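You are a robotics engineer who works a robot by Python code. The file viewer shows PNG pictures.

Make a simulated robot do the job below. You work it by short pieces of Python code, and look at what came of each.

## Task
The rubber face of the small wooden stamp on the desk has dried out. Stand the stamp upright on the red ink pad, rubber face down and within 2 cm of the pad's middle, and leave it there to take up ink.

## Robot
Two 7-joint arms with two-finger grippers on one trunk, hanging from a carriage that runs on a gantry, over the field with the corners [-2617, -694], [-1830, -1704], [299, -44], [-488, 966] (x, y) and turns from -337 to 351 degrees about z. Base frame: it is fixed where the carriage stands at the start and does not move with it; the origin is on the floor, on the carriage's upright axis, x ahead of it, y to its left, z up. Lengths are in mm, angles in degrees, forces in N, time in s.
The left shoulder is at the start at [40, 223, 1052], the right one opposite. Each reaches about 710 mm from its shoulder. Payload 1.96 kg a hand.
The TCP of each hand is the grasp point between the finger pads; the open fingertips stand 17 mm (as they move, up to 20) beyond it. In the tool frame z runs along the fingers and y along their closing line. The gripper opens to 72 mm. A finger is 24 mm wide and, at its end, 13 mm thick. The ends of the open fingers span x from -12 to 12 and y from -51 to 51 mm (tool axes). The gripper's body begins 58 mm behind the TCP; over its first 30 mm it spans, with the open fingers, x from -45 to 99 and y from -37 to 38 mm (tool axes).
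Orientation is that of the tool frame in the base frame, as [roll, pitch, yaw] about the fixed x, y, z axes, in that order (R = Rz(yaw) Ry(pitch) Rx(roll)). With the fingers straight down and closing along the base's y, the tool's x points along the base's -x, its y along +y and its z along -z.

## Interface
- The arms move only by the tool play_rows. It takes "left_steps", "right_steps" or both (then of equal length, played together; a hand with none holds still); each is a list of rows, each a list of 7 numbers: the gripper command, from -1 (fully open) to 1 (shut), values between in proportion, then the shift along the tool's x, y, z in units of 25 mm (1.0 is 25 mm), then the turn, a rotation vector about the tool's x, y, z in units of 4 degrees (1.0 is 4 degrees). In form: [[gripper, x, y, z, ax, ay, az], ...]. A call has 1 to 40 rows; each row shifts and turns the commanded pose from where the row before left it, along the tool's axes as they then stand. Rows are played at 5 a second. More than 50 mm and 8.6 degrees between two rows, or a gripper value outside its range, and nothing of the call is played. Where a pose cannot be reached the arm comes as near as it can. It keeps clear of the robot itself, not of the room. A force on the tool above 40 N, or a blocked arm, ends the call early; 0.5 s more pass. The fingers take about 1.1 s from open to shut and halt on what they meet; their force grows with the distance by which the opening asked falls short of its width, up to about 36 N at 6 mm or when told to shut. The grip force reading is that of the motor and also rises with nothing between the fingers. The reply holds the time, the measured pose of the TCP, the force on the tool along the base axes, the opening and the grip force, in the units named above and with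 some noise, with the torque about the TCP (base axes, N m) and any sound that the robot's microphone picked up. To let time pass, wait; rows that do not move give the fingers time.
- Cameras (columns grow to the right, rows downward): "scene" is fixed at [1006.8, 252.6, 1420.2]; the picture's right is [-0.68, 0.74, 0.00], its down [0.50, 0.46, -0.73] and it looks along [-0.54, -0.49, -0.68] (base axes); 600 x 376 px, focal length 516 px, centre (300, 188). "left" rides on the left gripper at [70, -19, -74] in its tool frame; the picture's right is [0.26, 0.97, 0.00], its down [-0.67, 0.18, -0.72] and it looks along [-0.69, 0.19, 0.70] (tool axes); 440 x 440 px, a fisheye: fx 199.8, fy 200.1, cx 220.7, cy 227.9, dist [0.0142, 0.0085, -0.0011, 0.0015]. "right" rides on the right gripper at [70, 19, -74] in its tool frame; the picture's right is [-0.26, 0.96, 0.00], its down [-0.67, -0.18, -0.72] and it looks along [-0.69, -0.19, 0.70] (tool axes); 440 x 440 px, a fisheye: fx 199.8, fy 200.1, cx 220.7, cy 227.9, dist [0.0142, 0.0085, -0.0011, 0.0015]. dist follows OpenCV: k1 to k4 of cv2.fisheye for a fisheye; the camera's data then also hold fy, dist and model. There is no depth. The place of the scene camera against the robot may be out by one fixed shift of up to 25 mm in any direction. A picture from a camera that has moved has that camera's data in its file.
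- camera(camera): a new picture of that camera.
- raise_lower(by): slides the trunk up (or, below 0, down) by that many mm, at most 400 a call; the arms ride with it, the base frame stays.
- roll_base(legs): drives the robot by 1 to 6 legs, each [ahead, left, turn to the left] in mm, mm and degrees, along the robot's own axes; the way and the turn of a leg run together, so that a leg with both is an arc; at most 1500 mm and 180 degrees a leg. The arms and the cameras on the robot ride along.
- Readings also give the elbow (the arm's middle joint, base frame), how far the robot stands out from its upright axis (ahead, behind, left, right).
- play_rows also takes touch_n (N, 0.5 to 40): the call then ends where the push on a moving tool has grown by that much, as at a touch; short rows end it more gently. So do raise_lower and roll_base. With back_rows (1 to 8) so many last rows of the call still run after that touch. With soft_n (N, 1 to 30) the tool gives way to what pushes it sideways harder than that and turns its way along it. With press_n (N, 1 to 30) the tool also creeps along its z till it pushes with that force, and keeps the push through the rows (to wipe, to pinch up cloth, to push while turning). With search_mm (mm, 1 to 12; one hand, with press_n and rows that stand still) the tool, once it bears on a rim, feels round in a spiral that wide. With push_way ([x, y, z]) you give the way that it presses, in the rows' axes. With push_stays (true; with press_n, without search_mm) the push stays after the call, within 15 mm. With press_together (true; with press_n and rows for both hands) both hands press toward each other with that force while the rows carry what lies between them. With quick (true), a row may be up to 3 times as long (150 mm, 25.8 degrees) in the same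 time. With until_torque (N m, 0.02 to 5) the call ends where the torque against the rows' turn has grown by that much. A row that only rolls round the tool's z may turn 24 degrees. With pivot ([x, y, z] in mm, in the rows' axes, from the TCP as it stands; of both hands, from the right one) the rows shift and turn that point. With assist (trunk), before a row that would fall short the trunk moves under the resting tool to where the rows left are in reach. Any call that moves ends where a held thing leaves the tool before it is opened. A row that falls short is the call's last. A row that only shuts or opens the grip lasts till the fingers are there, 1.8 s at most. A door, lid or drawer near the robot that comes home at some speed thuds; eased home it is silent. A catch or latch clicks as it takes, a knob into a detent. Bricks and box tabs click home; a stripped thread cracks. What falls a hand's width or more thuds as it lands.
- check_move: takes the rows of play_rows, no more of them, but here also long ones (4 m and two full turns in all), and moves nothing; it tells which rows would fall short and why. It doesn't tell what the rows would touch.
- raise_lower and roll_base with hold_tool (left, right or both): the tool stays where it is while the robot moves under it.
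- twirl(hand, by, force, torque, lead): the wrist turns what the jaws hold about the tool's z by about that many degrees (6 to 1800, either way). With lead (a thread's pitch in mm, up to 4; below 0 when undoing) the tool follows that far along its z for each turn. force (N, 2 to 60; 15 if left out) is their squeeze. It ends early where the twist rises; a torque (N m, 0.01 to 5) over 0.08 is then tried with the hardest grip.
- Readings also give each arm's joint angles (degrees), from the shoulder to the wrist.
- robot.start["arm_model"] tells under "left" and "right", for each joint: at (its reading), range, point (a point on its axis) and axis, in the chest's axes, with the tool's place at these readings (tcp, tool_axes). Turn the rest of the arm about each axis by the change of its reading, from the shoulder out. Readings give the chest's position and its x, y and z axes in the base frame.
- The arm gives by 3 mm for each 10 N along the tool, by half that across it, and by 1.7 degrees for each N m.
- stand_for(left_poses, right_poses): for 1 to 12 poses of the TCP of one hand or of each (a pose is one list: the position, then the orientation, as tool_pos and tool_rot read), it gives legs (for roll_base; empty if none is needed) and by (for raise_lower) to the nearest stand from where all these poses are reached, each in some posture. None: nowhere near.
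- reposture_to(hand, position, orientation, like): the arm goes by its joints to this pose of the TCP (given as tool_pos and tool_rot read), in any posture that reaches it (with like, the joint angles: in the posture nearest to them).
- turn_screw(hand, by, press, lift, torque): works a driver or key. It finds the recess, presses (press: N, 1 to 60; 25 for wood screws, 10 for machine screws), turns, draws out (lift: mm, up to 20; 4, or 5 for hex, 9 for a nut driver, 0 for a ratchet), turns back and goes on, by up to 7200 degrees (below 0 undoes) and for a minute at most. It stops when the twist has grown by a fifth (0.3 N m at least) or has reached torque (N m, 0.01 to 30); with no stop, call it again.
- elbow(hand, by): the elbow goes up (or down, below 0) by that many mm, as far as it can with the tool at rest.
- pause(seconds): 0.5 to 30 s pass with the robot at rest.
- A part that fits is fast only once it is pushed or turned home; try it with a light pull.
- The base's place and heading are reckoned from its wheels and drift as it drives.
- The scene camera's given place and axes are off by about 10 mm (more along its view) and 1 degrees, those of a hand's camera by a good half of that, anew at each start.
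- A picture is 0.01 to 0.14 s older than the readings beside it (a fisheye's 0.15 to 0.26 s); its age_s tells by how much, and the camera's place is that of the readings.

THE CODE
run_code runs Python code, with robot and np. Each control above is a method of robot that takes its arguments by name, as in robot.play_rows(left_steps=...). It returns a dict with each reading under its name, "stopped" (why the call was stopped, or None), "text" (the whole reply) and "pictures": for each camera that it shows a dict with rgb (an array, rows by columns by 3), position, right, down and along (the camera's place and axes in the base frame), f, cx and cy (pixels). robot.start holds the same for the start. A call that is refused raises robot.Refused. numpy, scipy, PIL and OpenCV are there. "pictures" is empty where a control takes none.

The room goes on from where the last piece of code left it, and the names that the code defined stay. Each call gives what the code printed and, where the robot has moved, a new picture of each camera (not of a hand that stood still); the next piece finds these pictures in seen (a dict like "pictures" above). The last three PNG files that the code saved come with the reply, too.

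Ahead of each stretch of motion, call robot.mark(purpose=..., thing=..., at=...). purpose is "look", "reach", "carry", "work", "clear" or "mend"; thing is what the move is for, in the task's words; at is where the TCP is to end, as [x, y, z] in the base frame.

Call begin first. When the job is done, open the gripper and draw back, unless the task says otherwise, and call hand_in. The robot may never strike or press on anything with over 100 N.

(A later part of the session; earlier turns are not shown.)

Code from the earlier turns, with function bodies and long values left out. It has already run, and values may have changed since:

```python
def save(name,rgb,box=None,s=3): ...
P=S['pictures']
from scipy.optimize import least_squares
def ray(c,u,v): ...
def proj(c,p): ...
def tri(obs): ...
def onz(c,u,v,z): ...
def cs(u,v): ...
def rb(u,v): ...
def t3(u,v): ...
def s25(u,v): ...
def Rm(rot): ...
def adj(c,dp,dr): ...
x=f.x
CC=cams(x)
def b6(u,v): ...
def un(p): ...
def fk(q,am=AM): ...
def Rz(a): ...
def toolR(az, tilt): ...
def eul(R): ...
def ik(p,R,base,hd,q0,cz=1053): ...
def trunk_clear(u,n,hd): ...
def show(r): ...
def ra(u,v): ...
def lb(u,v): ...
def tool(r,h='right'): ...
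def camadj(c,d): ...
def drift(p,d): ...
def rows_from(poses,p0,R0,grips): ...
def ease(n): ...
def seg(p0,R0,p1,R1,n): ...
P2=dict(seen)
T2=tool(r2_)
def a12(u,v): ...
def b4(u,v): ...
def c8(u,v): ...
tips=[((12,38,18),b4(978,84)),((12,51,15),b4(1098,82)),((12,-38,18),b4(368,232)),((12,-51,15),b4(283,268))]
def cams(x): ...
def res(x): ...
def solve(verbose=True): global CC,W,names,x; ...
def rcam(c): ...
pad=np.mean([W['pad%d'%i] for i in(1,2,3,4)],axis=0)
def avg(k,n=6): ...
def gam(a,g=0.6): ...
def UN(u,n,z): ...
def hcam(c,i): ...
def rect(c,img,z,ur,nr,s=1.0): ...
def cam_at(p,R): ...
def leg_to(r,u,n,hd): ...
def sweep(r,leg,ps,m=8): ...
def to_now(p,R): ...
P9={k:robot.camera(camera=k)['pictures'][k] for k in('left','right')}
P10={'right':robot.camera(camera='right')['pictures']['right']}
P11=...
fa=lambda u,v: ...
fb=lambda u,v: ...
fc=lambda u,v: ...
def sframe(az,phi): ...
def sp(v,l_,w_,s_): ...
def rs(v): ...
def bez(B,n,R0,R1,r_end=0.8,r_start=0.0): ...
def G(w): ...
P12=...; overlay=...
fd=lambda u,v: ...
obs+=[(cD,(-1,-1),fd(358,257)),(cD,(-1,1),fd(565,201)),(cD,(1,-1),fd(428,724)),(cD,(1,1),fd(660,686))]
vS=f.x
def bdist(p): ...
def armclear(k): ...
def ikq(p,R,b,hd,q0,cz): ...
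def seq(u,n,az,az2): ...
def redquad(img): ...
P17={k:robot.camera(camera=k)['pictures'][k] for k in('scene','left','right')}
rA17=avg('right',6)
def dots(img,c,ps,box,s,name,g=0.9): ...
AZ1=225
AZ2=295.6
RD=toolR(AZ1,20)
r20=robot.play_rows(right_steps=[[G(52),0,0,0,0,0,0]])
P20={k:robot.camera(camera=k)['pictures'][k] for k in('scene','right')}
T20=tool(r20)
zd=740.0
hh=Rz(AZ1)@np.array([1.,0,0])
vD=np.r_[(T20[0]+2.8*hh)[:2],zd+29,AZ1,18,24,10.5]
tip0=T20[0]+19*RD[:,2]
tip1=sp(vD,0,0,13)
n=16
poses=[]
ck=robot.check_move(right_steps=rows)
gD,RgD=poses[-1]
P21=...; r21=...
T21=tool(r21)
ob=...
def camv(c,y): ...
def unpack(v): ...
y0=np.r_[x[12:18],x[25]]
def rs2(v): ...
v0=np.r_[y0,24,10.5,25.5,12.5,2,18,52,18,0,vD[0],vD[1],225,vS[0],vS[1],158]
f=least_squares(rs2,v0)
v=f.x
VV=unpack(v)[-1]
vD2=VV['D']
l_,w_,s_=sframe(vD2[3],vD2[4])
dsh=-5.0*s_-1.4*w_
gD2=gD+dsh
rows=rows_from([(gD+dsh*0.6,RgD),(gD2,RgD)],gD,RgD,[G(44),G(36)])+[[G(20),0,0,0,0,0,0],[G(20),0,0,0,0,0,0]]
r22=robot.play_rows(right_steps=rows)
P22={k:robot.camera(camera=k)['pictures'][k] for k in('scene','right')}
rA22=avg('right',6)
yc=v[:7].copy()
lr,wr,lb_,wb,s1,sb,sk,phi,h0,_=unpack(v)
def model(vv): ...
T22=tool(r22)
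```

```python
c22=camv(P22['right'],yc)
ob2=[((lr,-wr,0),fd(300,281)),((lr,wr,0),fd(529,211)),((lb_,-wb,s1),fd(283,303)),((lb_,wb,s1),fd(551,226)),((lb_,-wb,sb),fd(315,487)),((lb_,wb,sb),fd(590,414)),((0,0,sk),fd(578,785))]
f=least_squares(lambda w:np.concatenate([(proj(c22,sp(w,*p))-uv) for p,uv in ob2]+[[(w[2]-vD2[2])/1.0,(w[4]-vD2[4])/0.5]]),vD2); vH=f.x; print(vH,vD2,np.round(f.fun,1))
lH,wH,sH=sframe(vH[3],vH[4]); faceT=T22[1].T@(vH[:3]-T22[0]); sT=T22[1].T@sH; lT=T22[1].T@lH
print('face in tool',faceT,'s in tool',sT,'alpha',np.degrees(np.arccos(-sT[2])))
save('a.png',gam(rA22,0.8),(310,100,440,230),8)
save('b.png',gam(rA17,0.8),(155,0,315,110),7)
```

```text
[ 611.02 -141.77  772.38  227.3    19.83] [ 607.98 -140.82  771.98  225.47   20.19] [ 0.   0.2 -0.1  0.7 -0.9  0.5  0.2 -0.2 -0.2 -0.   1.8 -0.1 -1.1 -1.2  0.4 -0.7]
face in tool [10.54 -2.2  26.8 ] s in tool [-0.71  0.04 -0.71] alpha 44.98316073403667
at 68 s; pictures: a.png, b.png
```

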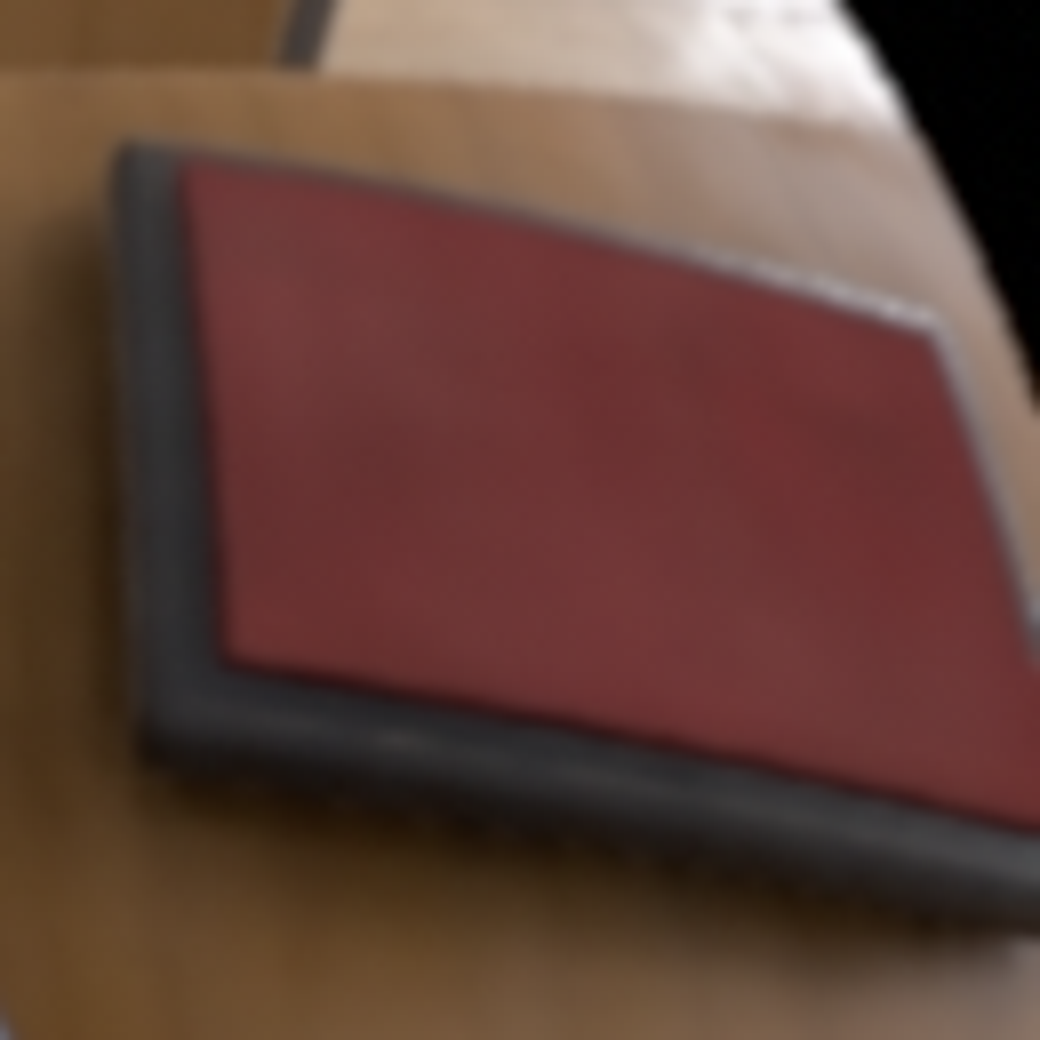

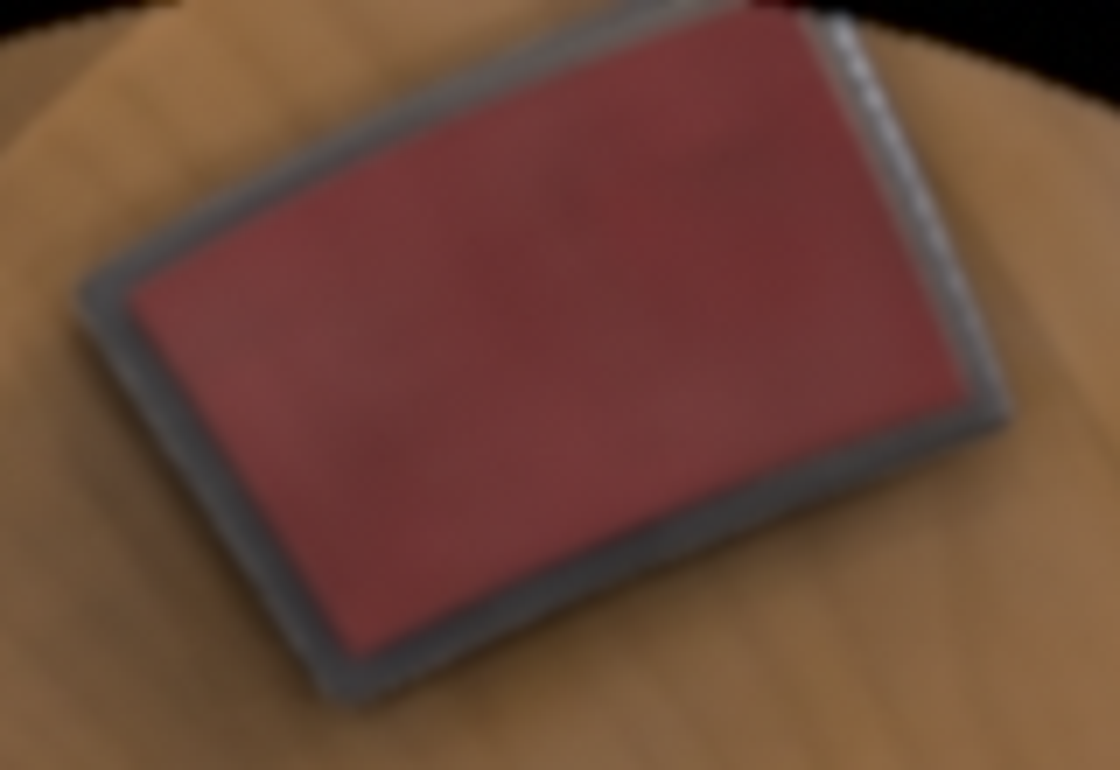

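```python
c17=camv(P17['right'],yc)
e8=lambda u,v:(310+u/8,100+v/8); e7=lambda u,v:(155+u/7,v/7)
pa1,e1=tri([(c22,*e8(180,160)),(c17,*e7(128,296))]); pa4,e4=tri([(c22,*e8(224,660)),(c17,*e7(358,661))]); print(pa1,e1,pa4,e4)
zp=752.0
cs_=[onz(c17,*e7(128,296),zp),onz(c17,*e7(972,393),zp),onz(c22,*e8(930,337),zp),onz(c22,*e8(224,660),zp)]
print(cs_,'centres',(cs_[0]+cs_[1])/2,(cs_[2]+cs_[3])/2,'old',pad)
padc=np.mean(cs_,axis=0); print(padc)
RP=toolR(AZ2,45); plc=padc-RP@np.array([faceT[0],0,faceT[2]]); print('place TCP',plc,'stamp axis',RP@sT)
hovP=plc+[0,0,12]
n=24; t=(np.arange(1,n+1))/n
def trap(t,a=0.25):
    vm=1/(1-a); return np.where(t<a,vm*t*t/(2*a),np.where(t>1-a,1-vm*(1-t)**2/(2*a),vm*(t-a/2)))
rot=trap(np.clip((t-0.06)/0.88,0,1))
pos=[p for p,_ in bez([gD2,gD2+[0,0,85],hovP+[0,0,70],hovP],n,RP,RP)]
poses=[(p,toolR(AZ1+(AZ2-AZ1)*s,-65+110*s)) for p,s in zip(pos,rot)]
rowsP=rows_from(poses,gD2,RgD,[G(20)]*n); print(np.max(np.linalg.norm(np.array(rowsP)[:,4:],axis=1))*4)
print(robot.check_move(right_steps=rowsP+rows_from([(plc-[0,0,4],RP)],hovP,RP,[G(20)]))['text'])
stT=[T22[1].T@(p-T22[0]) for p in model(vH)[:8]+[sp(vH,-12.5,0,sk),sp(vH,0,0,64)]]
hb=[np.array(a) for a in[(99,19,-58),(99,38,-88),(-45,20,-58),(-45,-20,-58)]]
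for p,R in poses: print(un(p).round(),'stamp low',round(min((p+R@a)[2] for a in stT)-zd),'body clear',round(min(bdist(p+R@a) for a in hb)))
```

```text
[ 516.46 -107.92  754.11] [0.28 0.28] [567.96 -83.36 754.3 ] [0.27 0.27]
[array([ 516.24, -108.62,  752.  ]), array([528.26,  -4.62, 752.  ]), array([474.8 , -28.42, 752.  ]), array([566.26, -83.62, 752.  ])] centres [522.25 -56.62 752.  ] [520.53 -56.02 752.  ] old [523.52 -58.75 748.46]
[521.39 -56.32 752.  ]
place TCP [526.36 -66.69 778.4 ] stamp axis [-0.04 -0.02  1.  ]
8.250240021908082
every row is in reach
[ 423. -482.  776.] stamp low 4 body clear 22
[ 423. -481.  778.] stamp low 7 body clear 25
[ 423. -481.  783.] stamp low 11 body clear 31
[ 422. -481.  788.] stamp low 15 body clear 40
[ 422. -479.  795.] stamp low 21 body clear 52
[ 421. -477.  803.] stamp low 28 body clear 67
[ 419. -473.  811.] stamp low 34 body clear 84
[ 416. -468.  819.] stamp low 41 body clear 100
[ 413. -461.  827.] stamp low 46 body clear 116
[ 410. -453.  833.] stamp low 51 body clear 131
[ 405. -444.  837.] stamp low 54 body clear 143
[ 400. -434.  840.] stamp low 56 body clear 146
[ 396. -423.  841.] stamp low 57 body clear 143
[ 391. -413.  840.] stamp low 57 body clear 138
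[ 386. -404.  836.] stamp low 55 body clear 132
[ 382. -395.  831.] stamp low 52 body clear 119
[ 379. -388.  825.] stamp low 48 body clear 99
[ 377. -383.  818.] stamp low 44 body clear 79
[ 375. -380.  811.] stamp low 39 body clear 61
[ 374. -378.  804.] stamp low 35 body clear 46
[ 374. -377.  798.] stamp low 31 body clear 35
[ 374. -377.  794.] stamp low 27 body clear 28
[ 374. -377.  791.] stamp low 24 body clear 25
[ 374. -377.  790.] stamp low 24 body clear 24
at 68 s; pictures: scene
```

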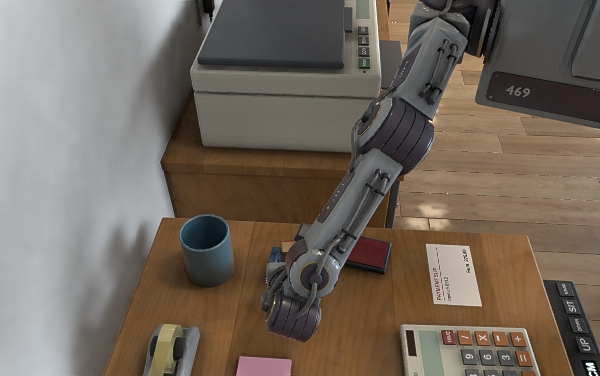

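```python
robot.mark(purpose="carry",thing="small wooden stamp to the red ink pad",at=[float(v) for v in plc])
r23=robot.play_rows(right_steps=rowsP); show(r23); print(hovP,eul(RP))
P23={k:robot.camera(camera=k)['pictures'][k] for k in('scene','right')}; rA23=avg('right',6); sA23=avg('scene',6)
T23=tool(r23)
dots(rA23,camv(P23['right'],yc),cs_+[padc],(90,80,370,340),4.5,'a.png',0.8)
dots(sA23,CC['s'],[T23[0]+T23[1]@a for a in stT],(290,175,410,290),10,'b.png',0.8)
```

```text
stopped None
time_s 72.9
right_tool_pos [526.1, -67.9, 789.8]
right_tool_rot [179.7, 44.7, -64.6]
right_wrist_force [-0.2, 0.1, -0.8]
right_moment [0.03, 0.01, 0.03]
right_width 25.9
right_finger_force 27.0
right_joint angles [117.7, 30.4, -28.8, 108.0, -50.8, -33.9, -119.6]
right_elbow [526.7, -159.5, 1163.2]
left_tool_pos [467.0, 323.5, 968.3]
robot x, y, heading [175.1, 101.1, 20.3]
chest position [173.0, 101.1, 1083.1]
EXTRA right joints allow a turn about the tool's z of [320.0, -60.0]
[526.36 -66.69 790.4 ] [180.   45.  -64.4]
at 73 s; pictures: scene, right, a.png, b.png
```

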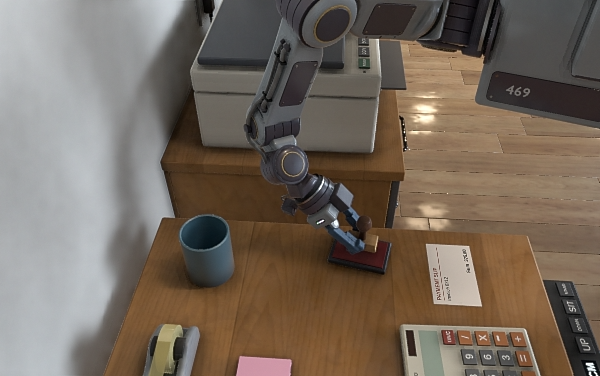

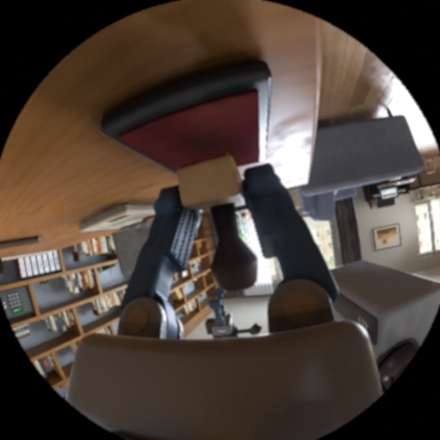

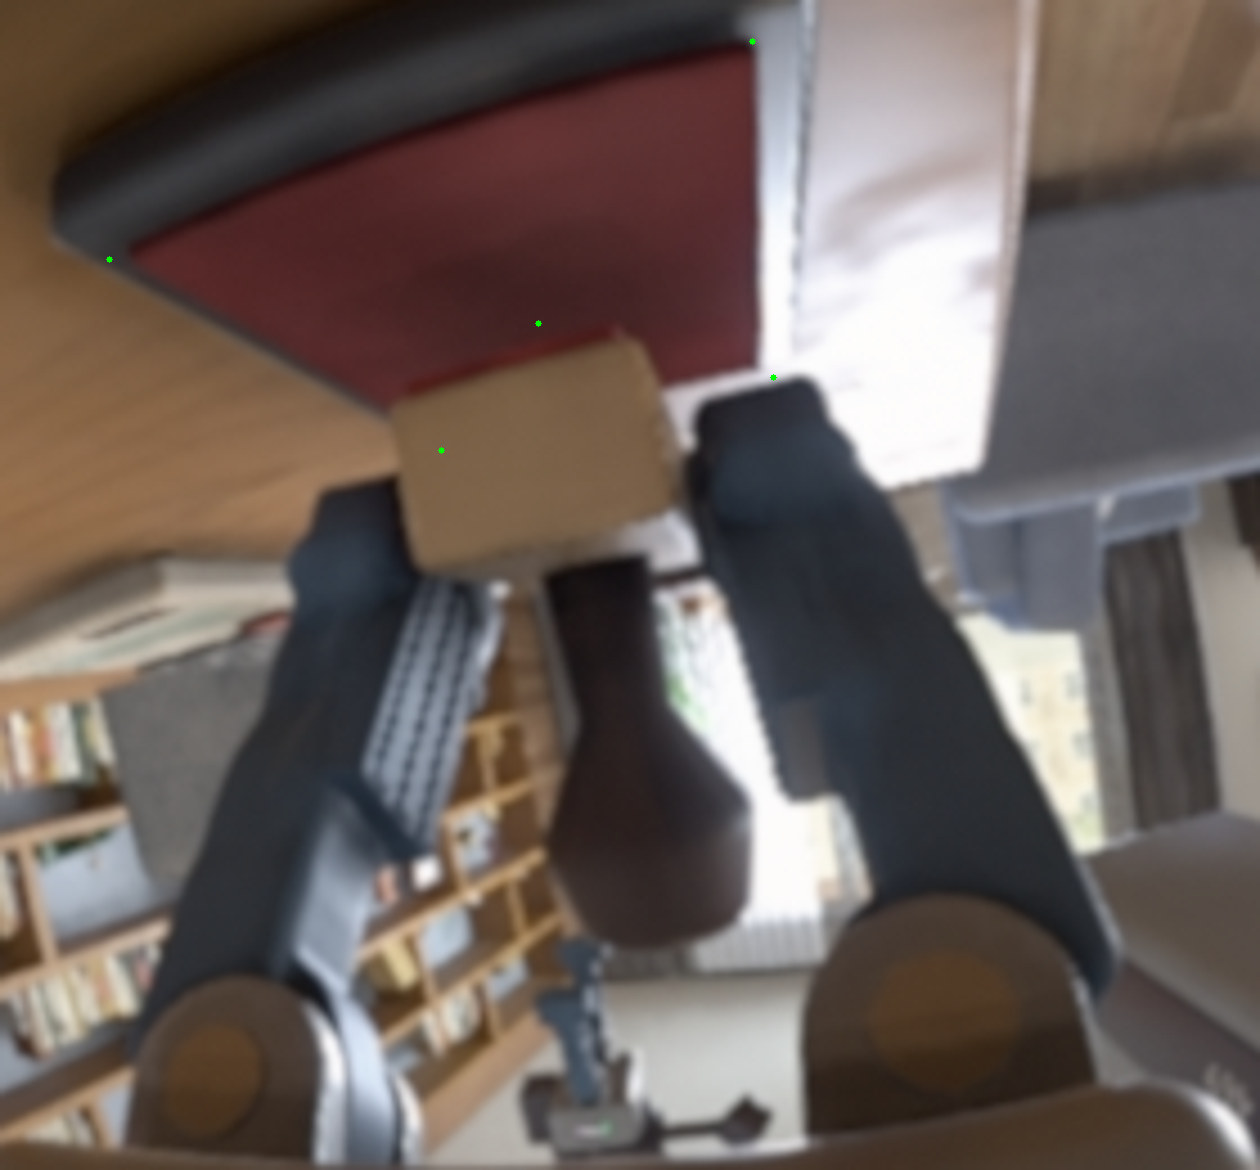

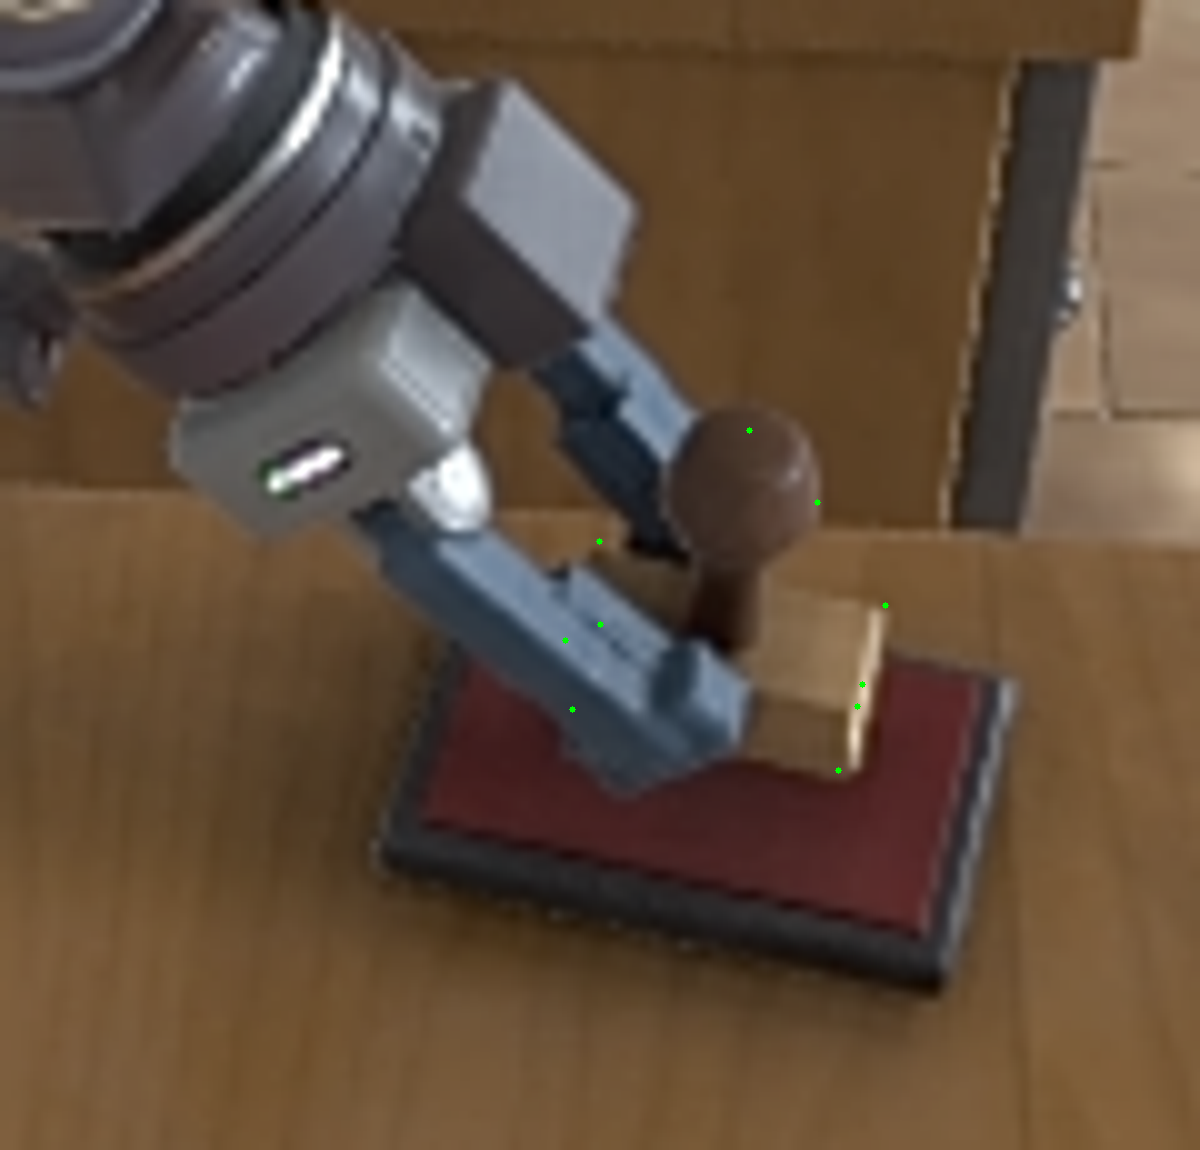

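```python
rows=[[G(20)]+list(map(float,RP.T@np.array([0,0,-d])/25))+[0,0,0] for d in [2.5,2.5,2]+[1.2]*8]
r24=robot.play_rows(right_steps=rows,touch_n=2.5); show(r24); print(plc)
rA24=avg('right',6); sA24=avg('scene',6)
save('a.png',gam(rA24,0.7),(90,80,370,340),4.5); save('b.png',gam(sA24,0.8),(290,175,410,290),10)
```

```text
stopped stopped in row 10 (right hand): the force on the tool changed by as much as was asked; the commanded pose now lies on the row's line, as far along as the tool got
time_s 75.3
right_tool_pos [525.0, -67.1, 779.5]
right_tool_rot [179.7, 44.7, -64.6]
right_wrist_force [-0.1, 0.1, -1.3]
right_moment [0.01, 0.01, -0.01]
right_width 25.9
right_finger_force 26.6
right_joint angles [115.3, 31.1, -27.6, 106.7, -50.5, -33.1, -120.0]
right_elbow [533.8, -157.7, 1153.9]
left_tool_pos [467.1, 323.5, 968.3]
robot x, y, heading [175.1, 101.1, 20.3]
chest position [173.1, 101.1, 1083.1]
EXTRA right joints allow a turn about the tool's z of [320.0, -60.0]
EXTRA stopped in row 10 (right hand) the force on the tool changed by as much as was asked; the commanded pose now lies on the row's line, as far along as the tool got
[526.36 -66.69 778.4 ]
at 75 s; pictures: scene, right, a.png, b.png
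```

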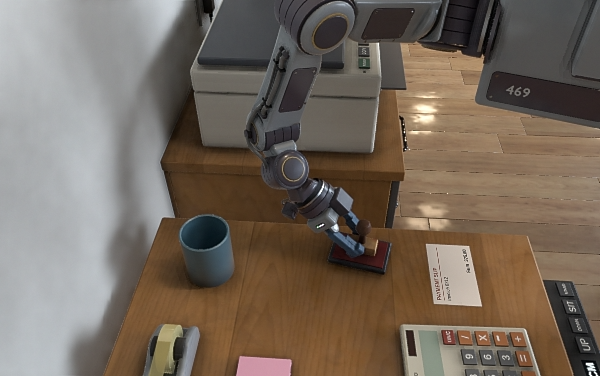

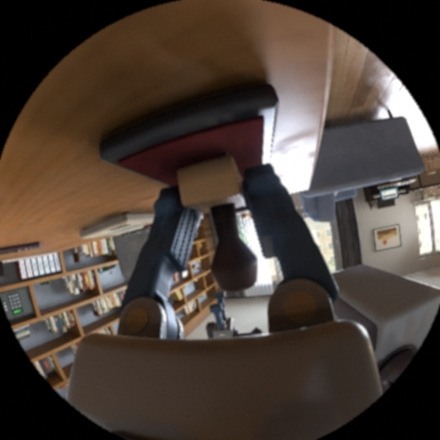

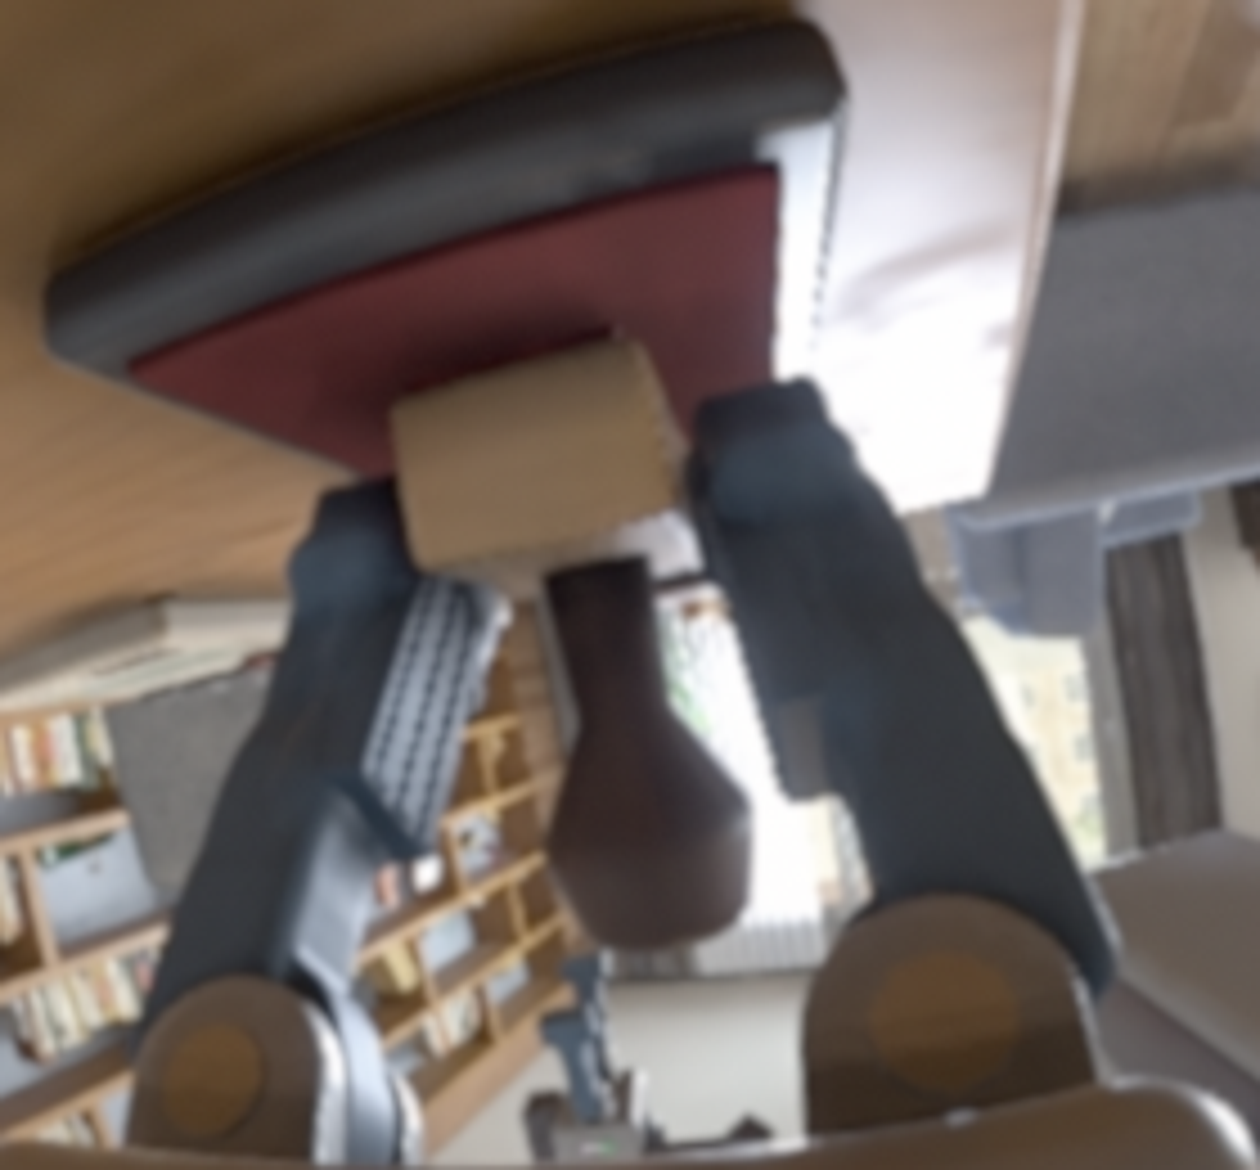

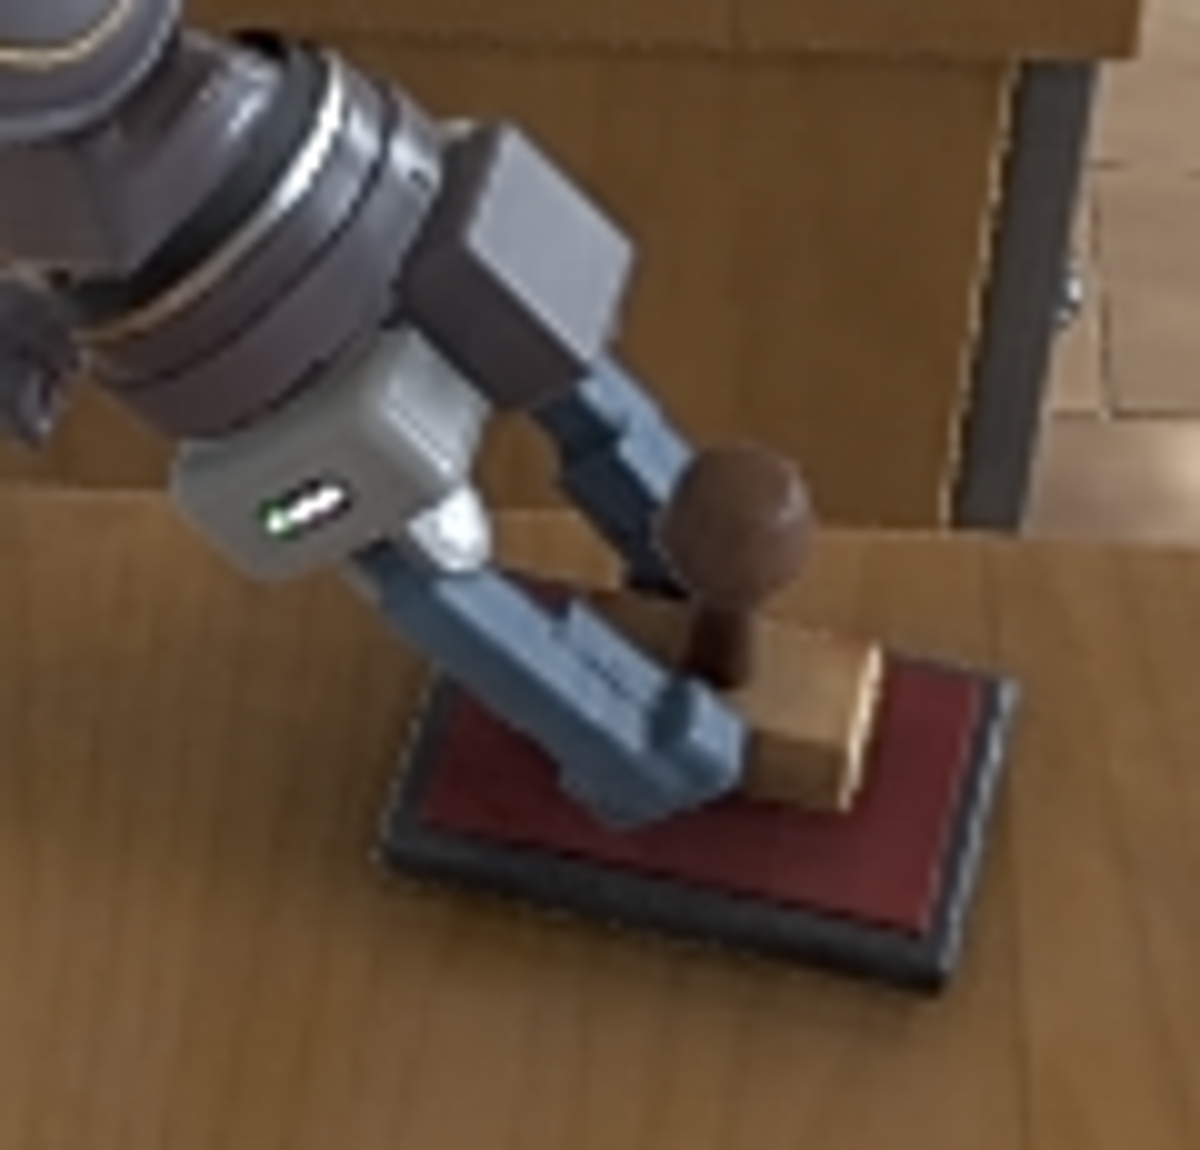

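```python
T24=tool(r24); p0=T24[0]; end=p0-70*RP[:,2]+[0,0,85]
robot.mark(purpose="clear",thing="small wooden stamp on the red ink pad",at=[float(v) for v in end])
poses=bez([p0,p0-55*RP[:,2],end-[0,0,45],end],9,RP,RP)
rows=[[G(56),0,0,0,0,0,0]]+rows_from(poses,p0,RP,[G(56)]*2+[-1]*7)
ck=robot.check_move(right_steps=rows); print(ck['text'])
if ck['text'].startswith('every'):
    r25=robot.play_rows(right_steps=rows); show(r25)
    P25={k:robot.camera(camera=k)['pictures'][k] for k in('scene','right','left')}; rA25=avg('right',6); sA25=avg('scene',6)
    save('a.png',gam(rA25,0.8),(130,0,330,180),6); save('b.png',gam(sA25,0.8),(310,200,410,290),12)
```

```text
every row is in reach
stopped None
time_s 78.2
right_tool_pos [546.6, -112.6, 914.1]
right_tool_rot [179.6, 44.9, -64.6]
right_wrist_force [-0.3, 0.4, -0.7]
right_moment [0.02, -0.04, 0.03]
right_width 71.7
right_finger_force 0.0
right_joint angles [143.3, 28.3, -45.6, 109.2, -58.0, -54.5, -109.3]
right_elbow [473.7, -177.0, 1247.6]
left_tool_pos [467.0, 323.4, 968.3]
robot x, y, heading [175.1, 101.1, 20.3]
chest position [173.1, 101.1, 1083.1]
EXTRA right joints allow a turn about the tool's z of [310.0, -70.0]
at 78 s; pictures: scene, right, a.png, b.png
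```

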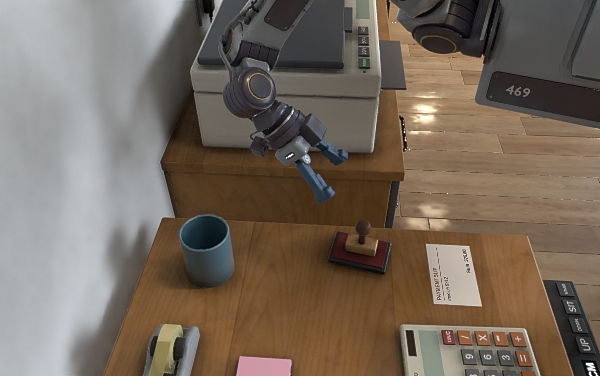

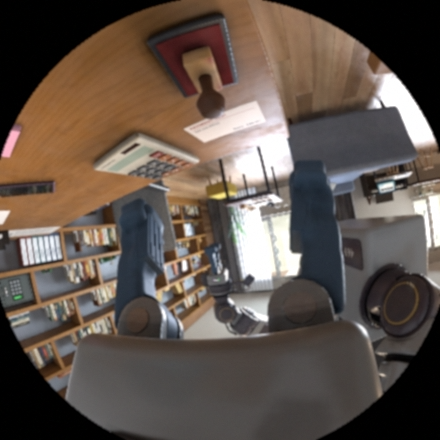

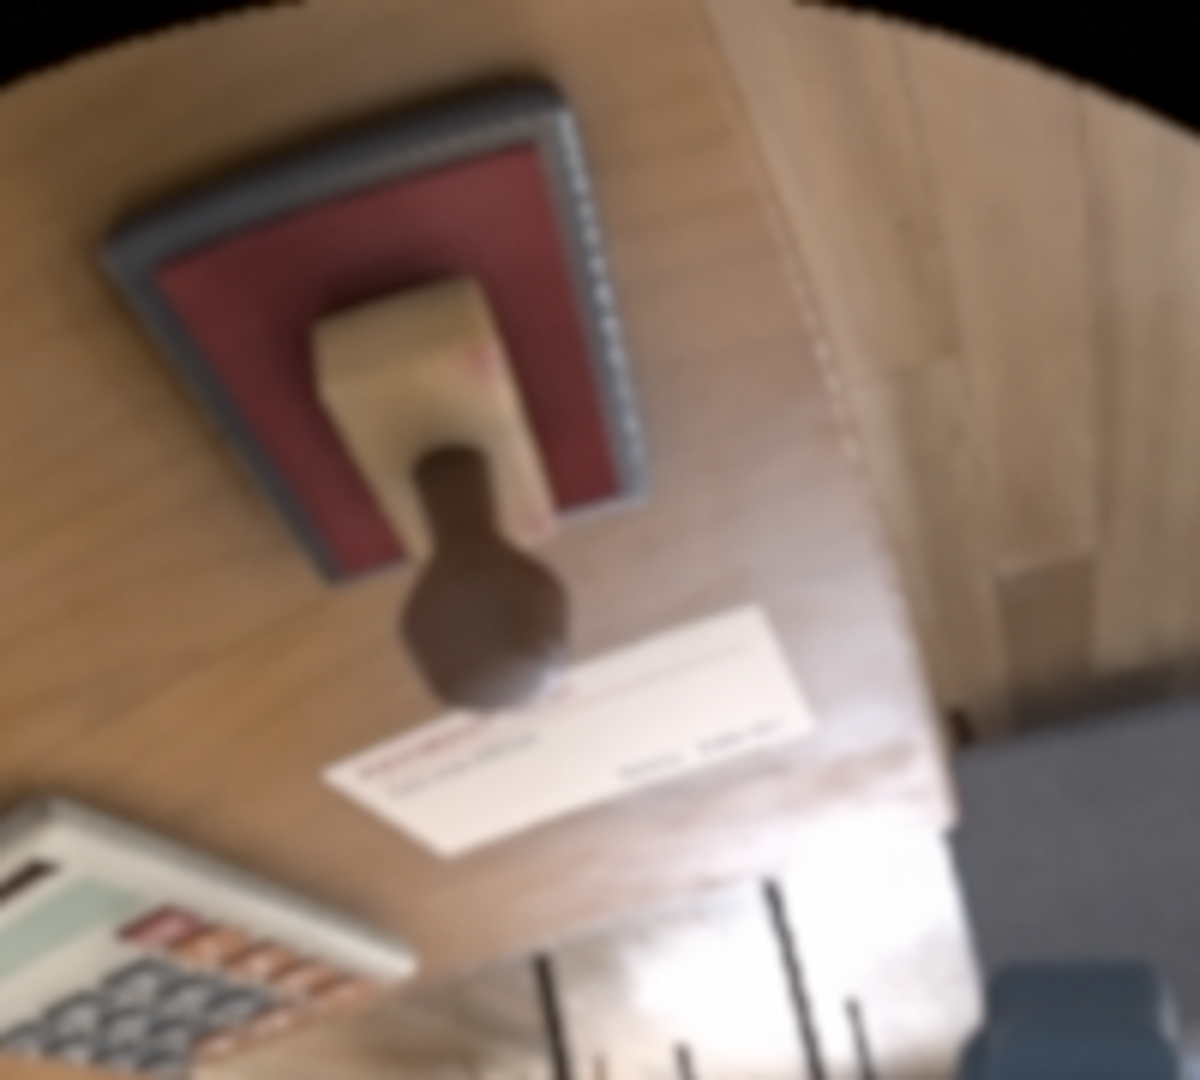

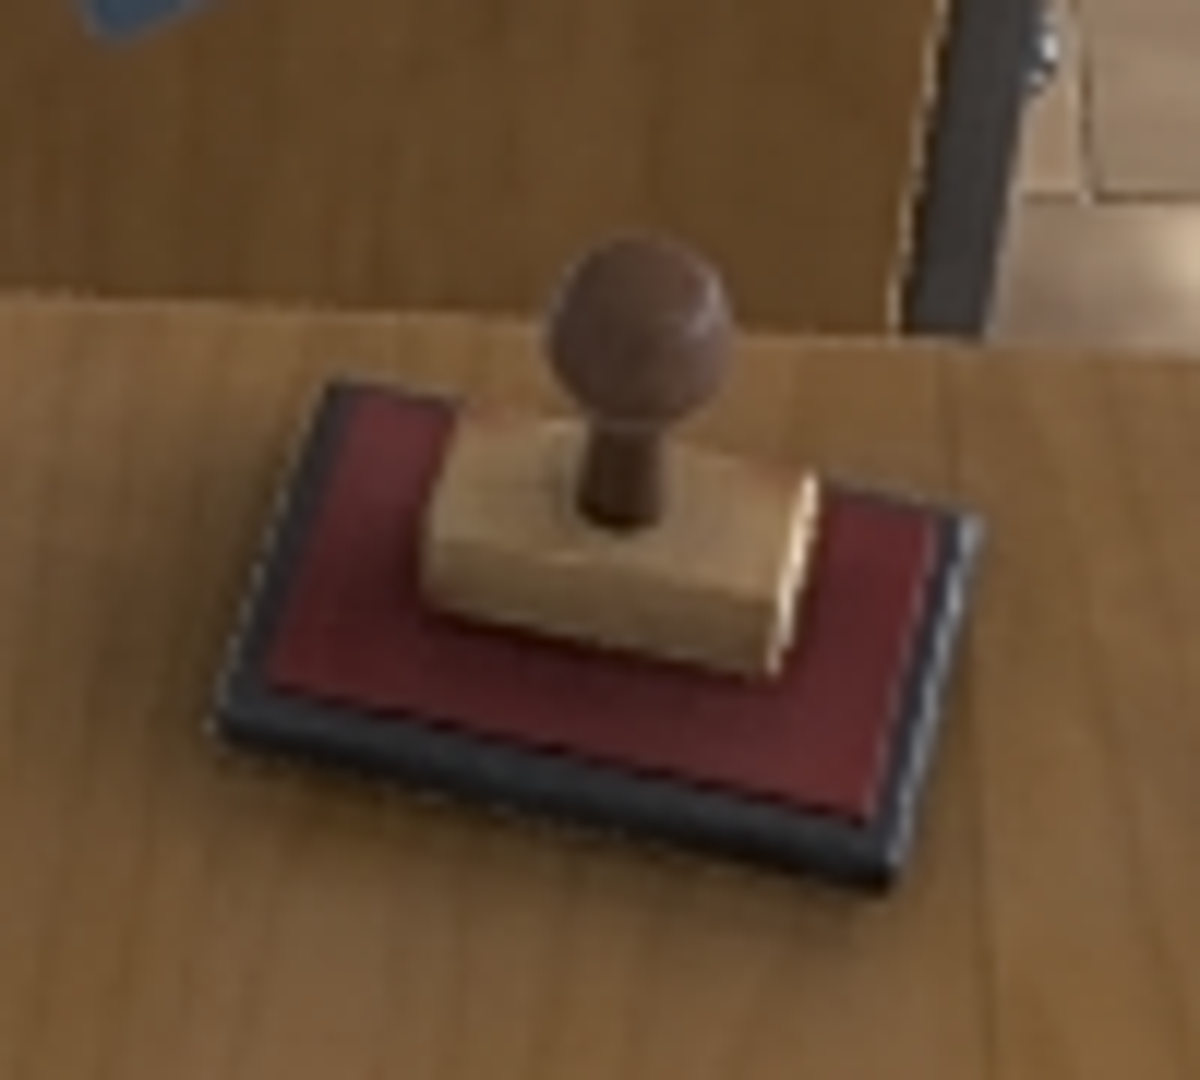

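```python
s2=CC['s']; g12=lambda u,v:(310+u/12,200+v/12)
pc_=np.mean([onz(s2,*g12(*a),752) for a in[(355,395),(940,518),(868,820),(272,685)]],axis=0)
bc=np.mean([onz(s2,*g12(*a),752+18.5) for a in[(465,410),(815,470),(780,598),(428,535)]],axis=0)
kc=onz(s2,*g12(641,330),752+52)
print('scene: block offset',(bc-pc_)[:2],'knob offset',(kc-pc_)[:2])
c25=camv(P25['right'],yc); g6=lambda u,v:(130+u/6,v/6)
pc2=np.mean([onz(c25,*g6(*a),752) for a in[(158,270),(537,143),(620,495),(340,577)]],axis=0)
print('hand: knob offset',(onz(c25,*g6(485,612),752+51)-pc2)[:2])
save('a.png',np.vstack([P['scene']['rgb'][190:376],sA25[190:376]]),None,2.4)
```

```text
scene: block offset [-2.6  -0.94] knob offset [-4.87 -2.16]
hand: knob offset [-2.92  1.52]
at 78 s; pictures: a.png
```

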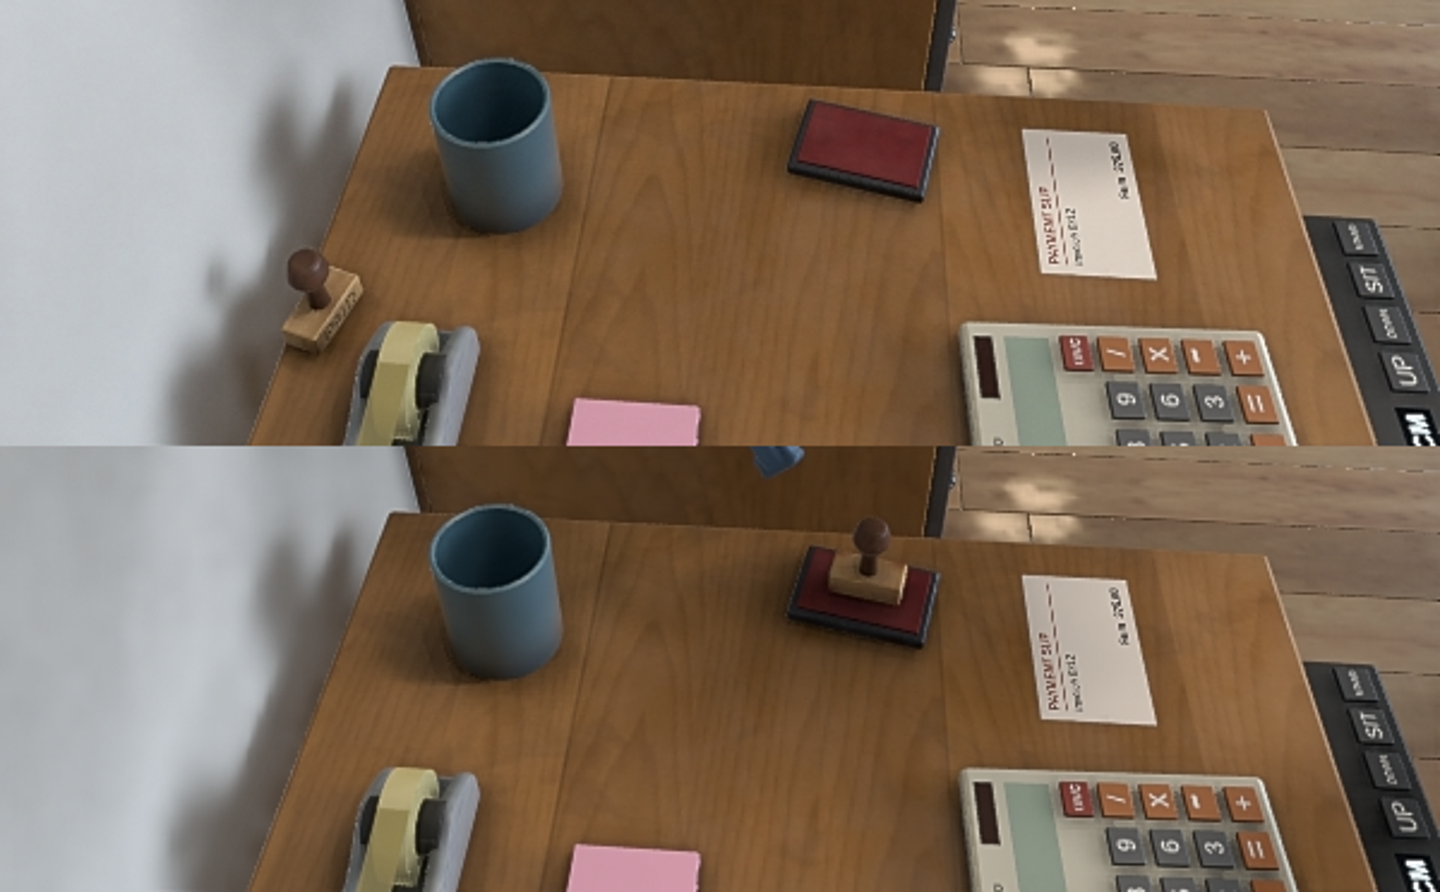

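Request:
hand_in()

```text
Handed in.
```

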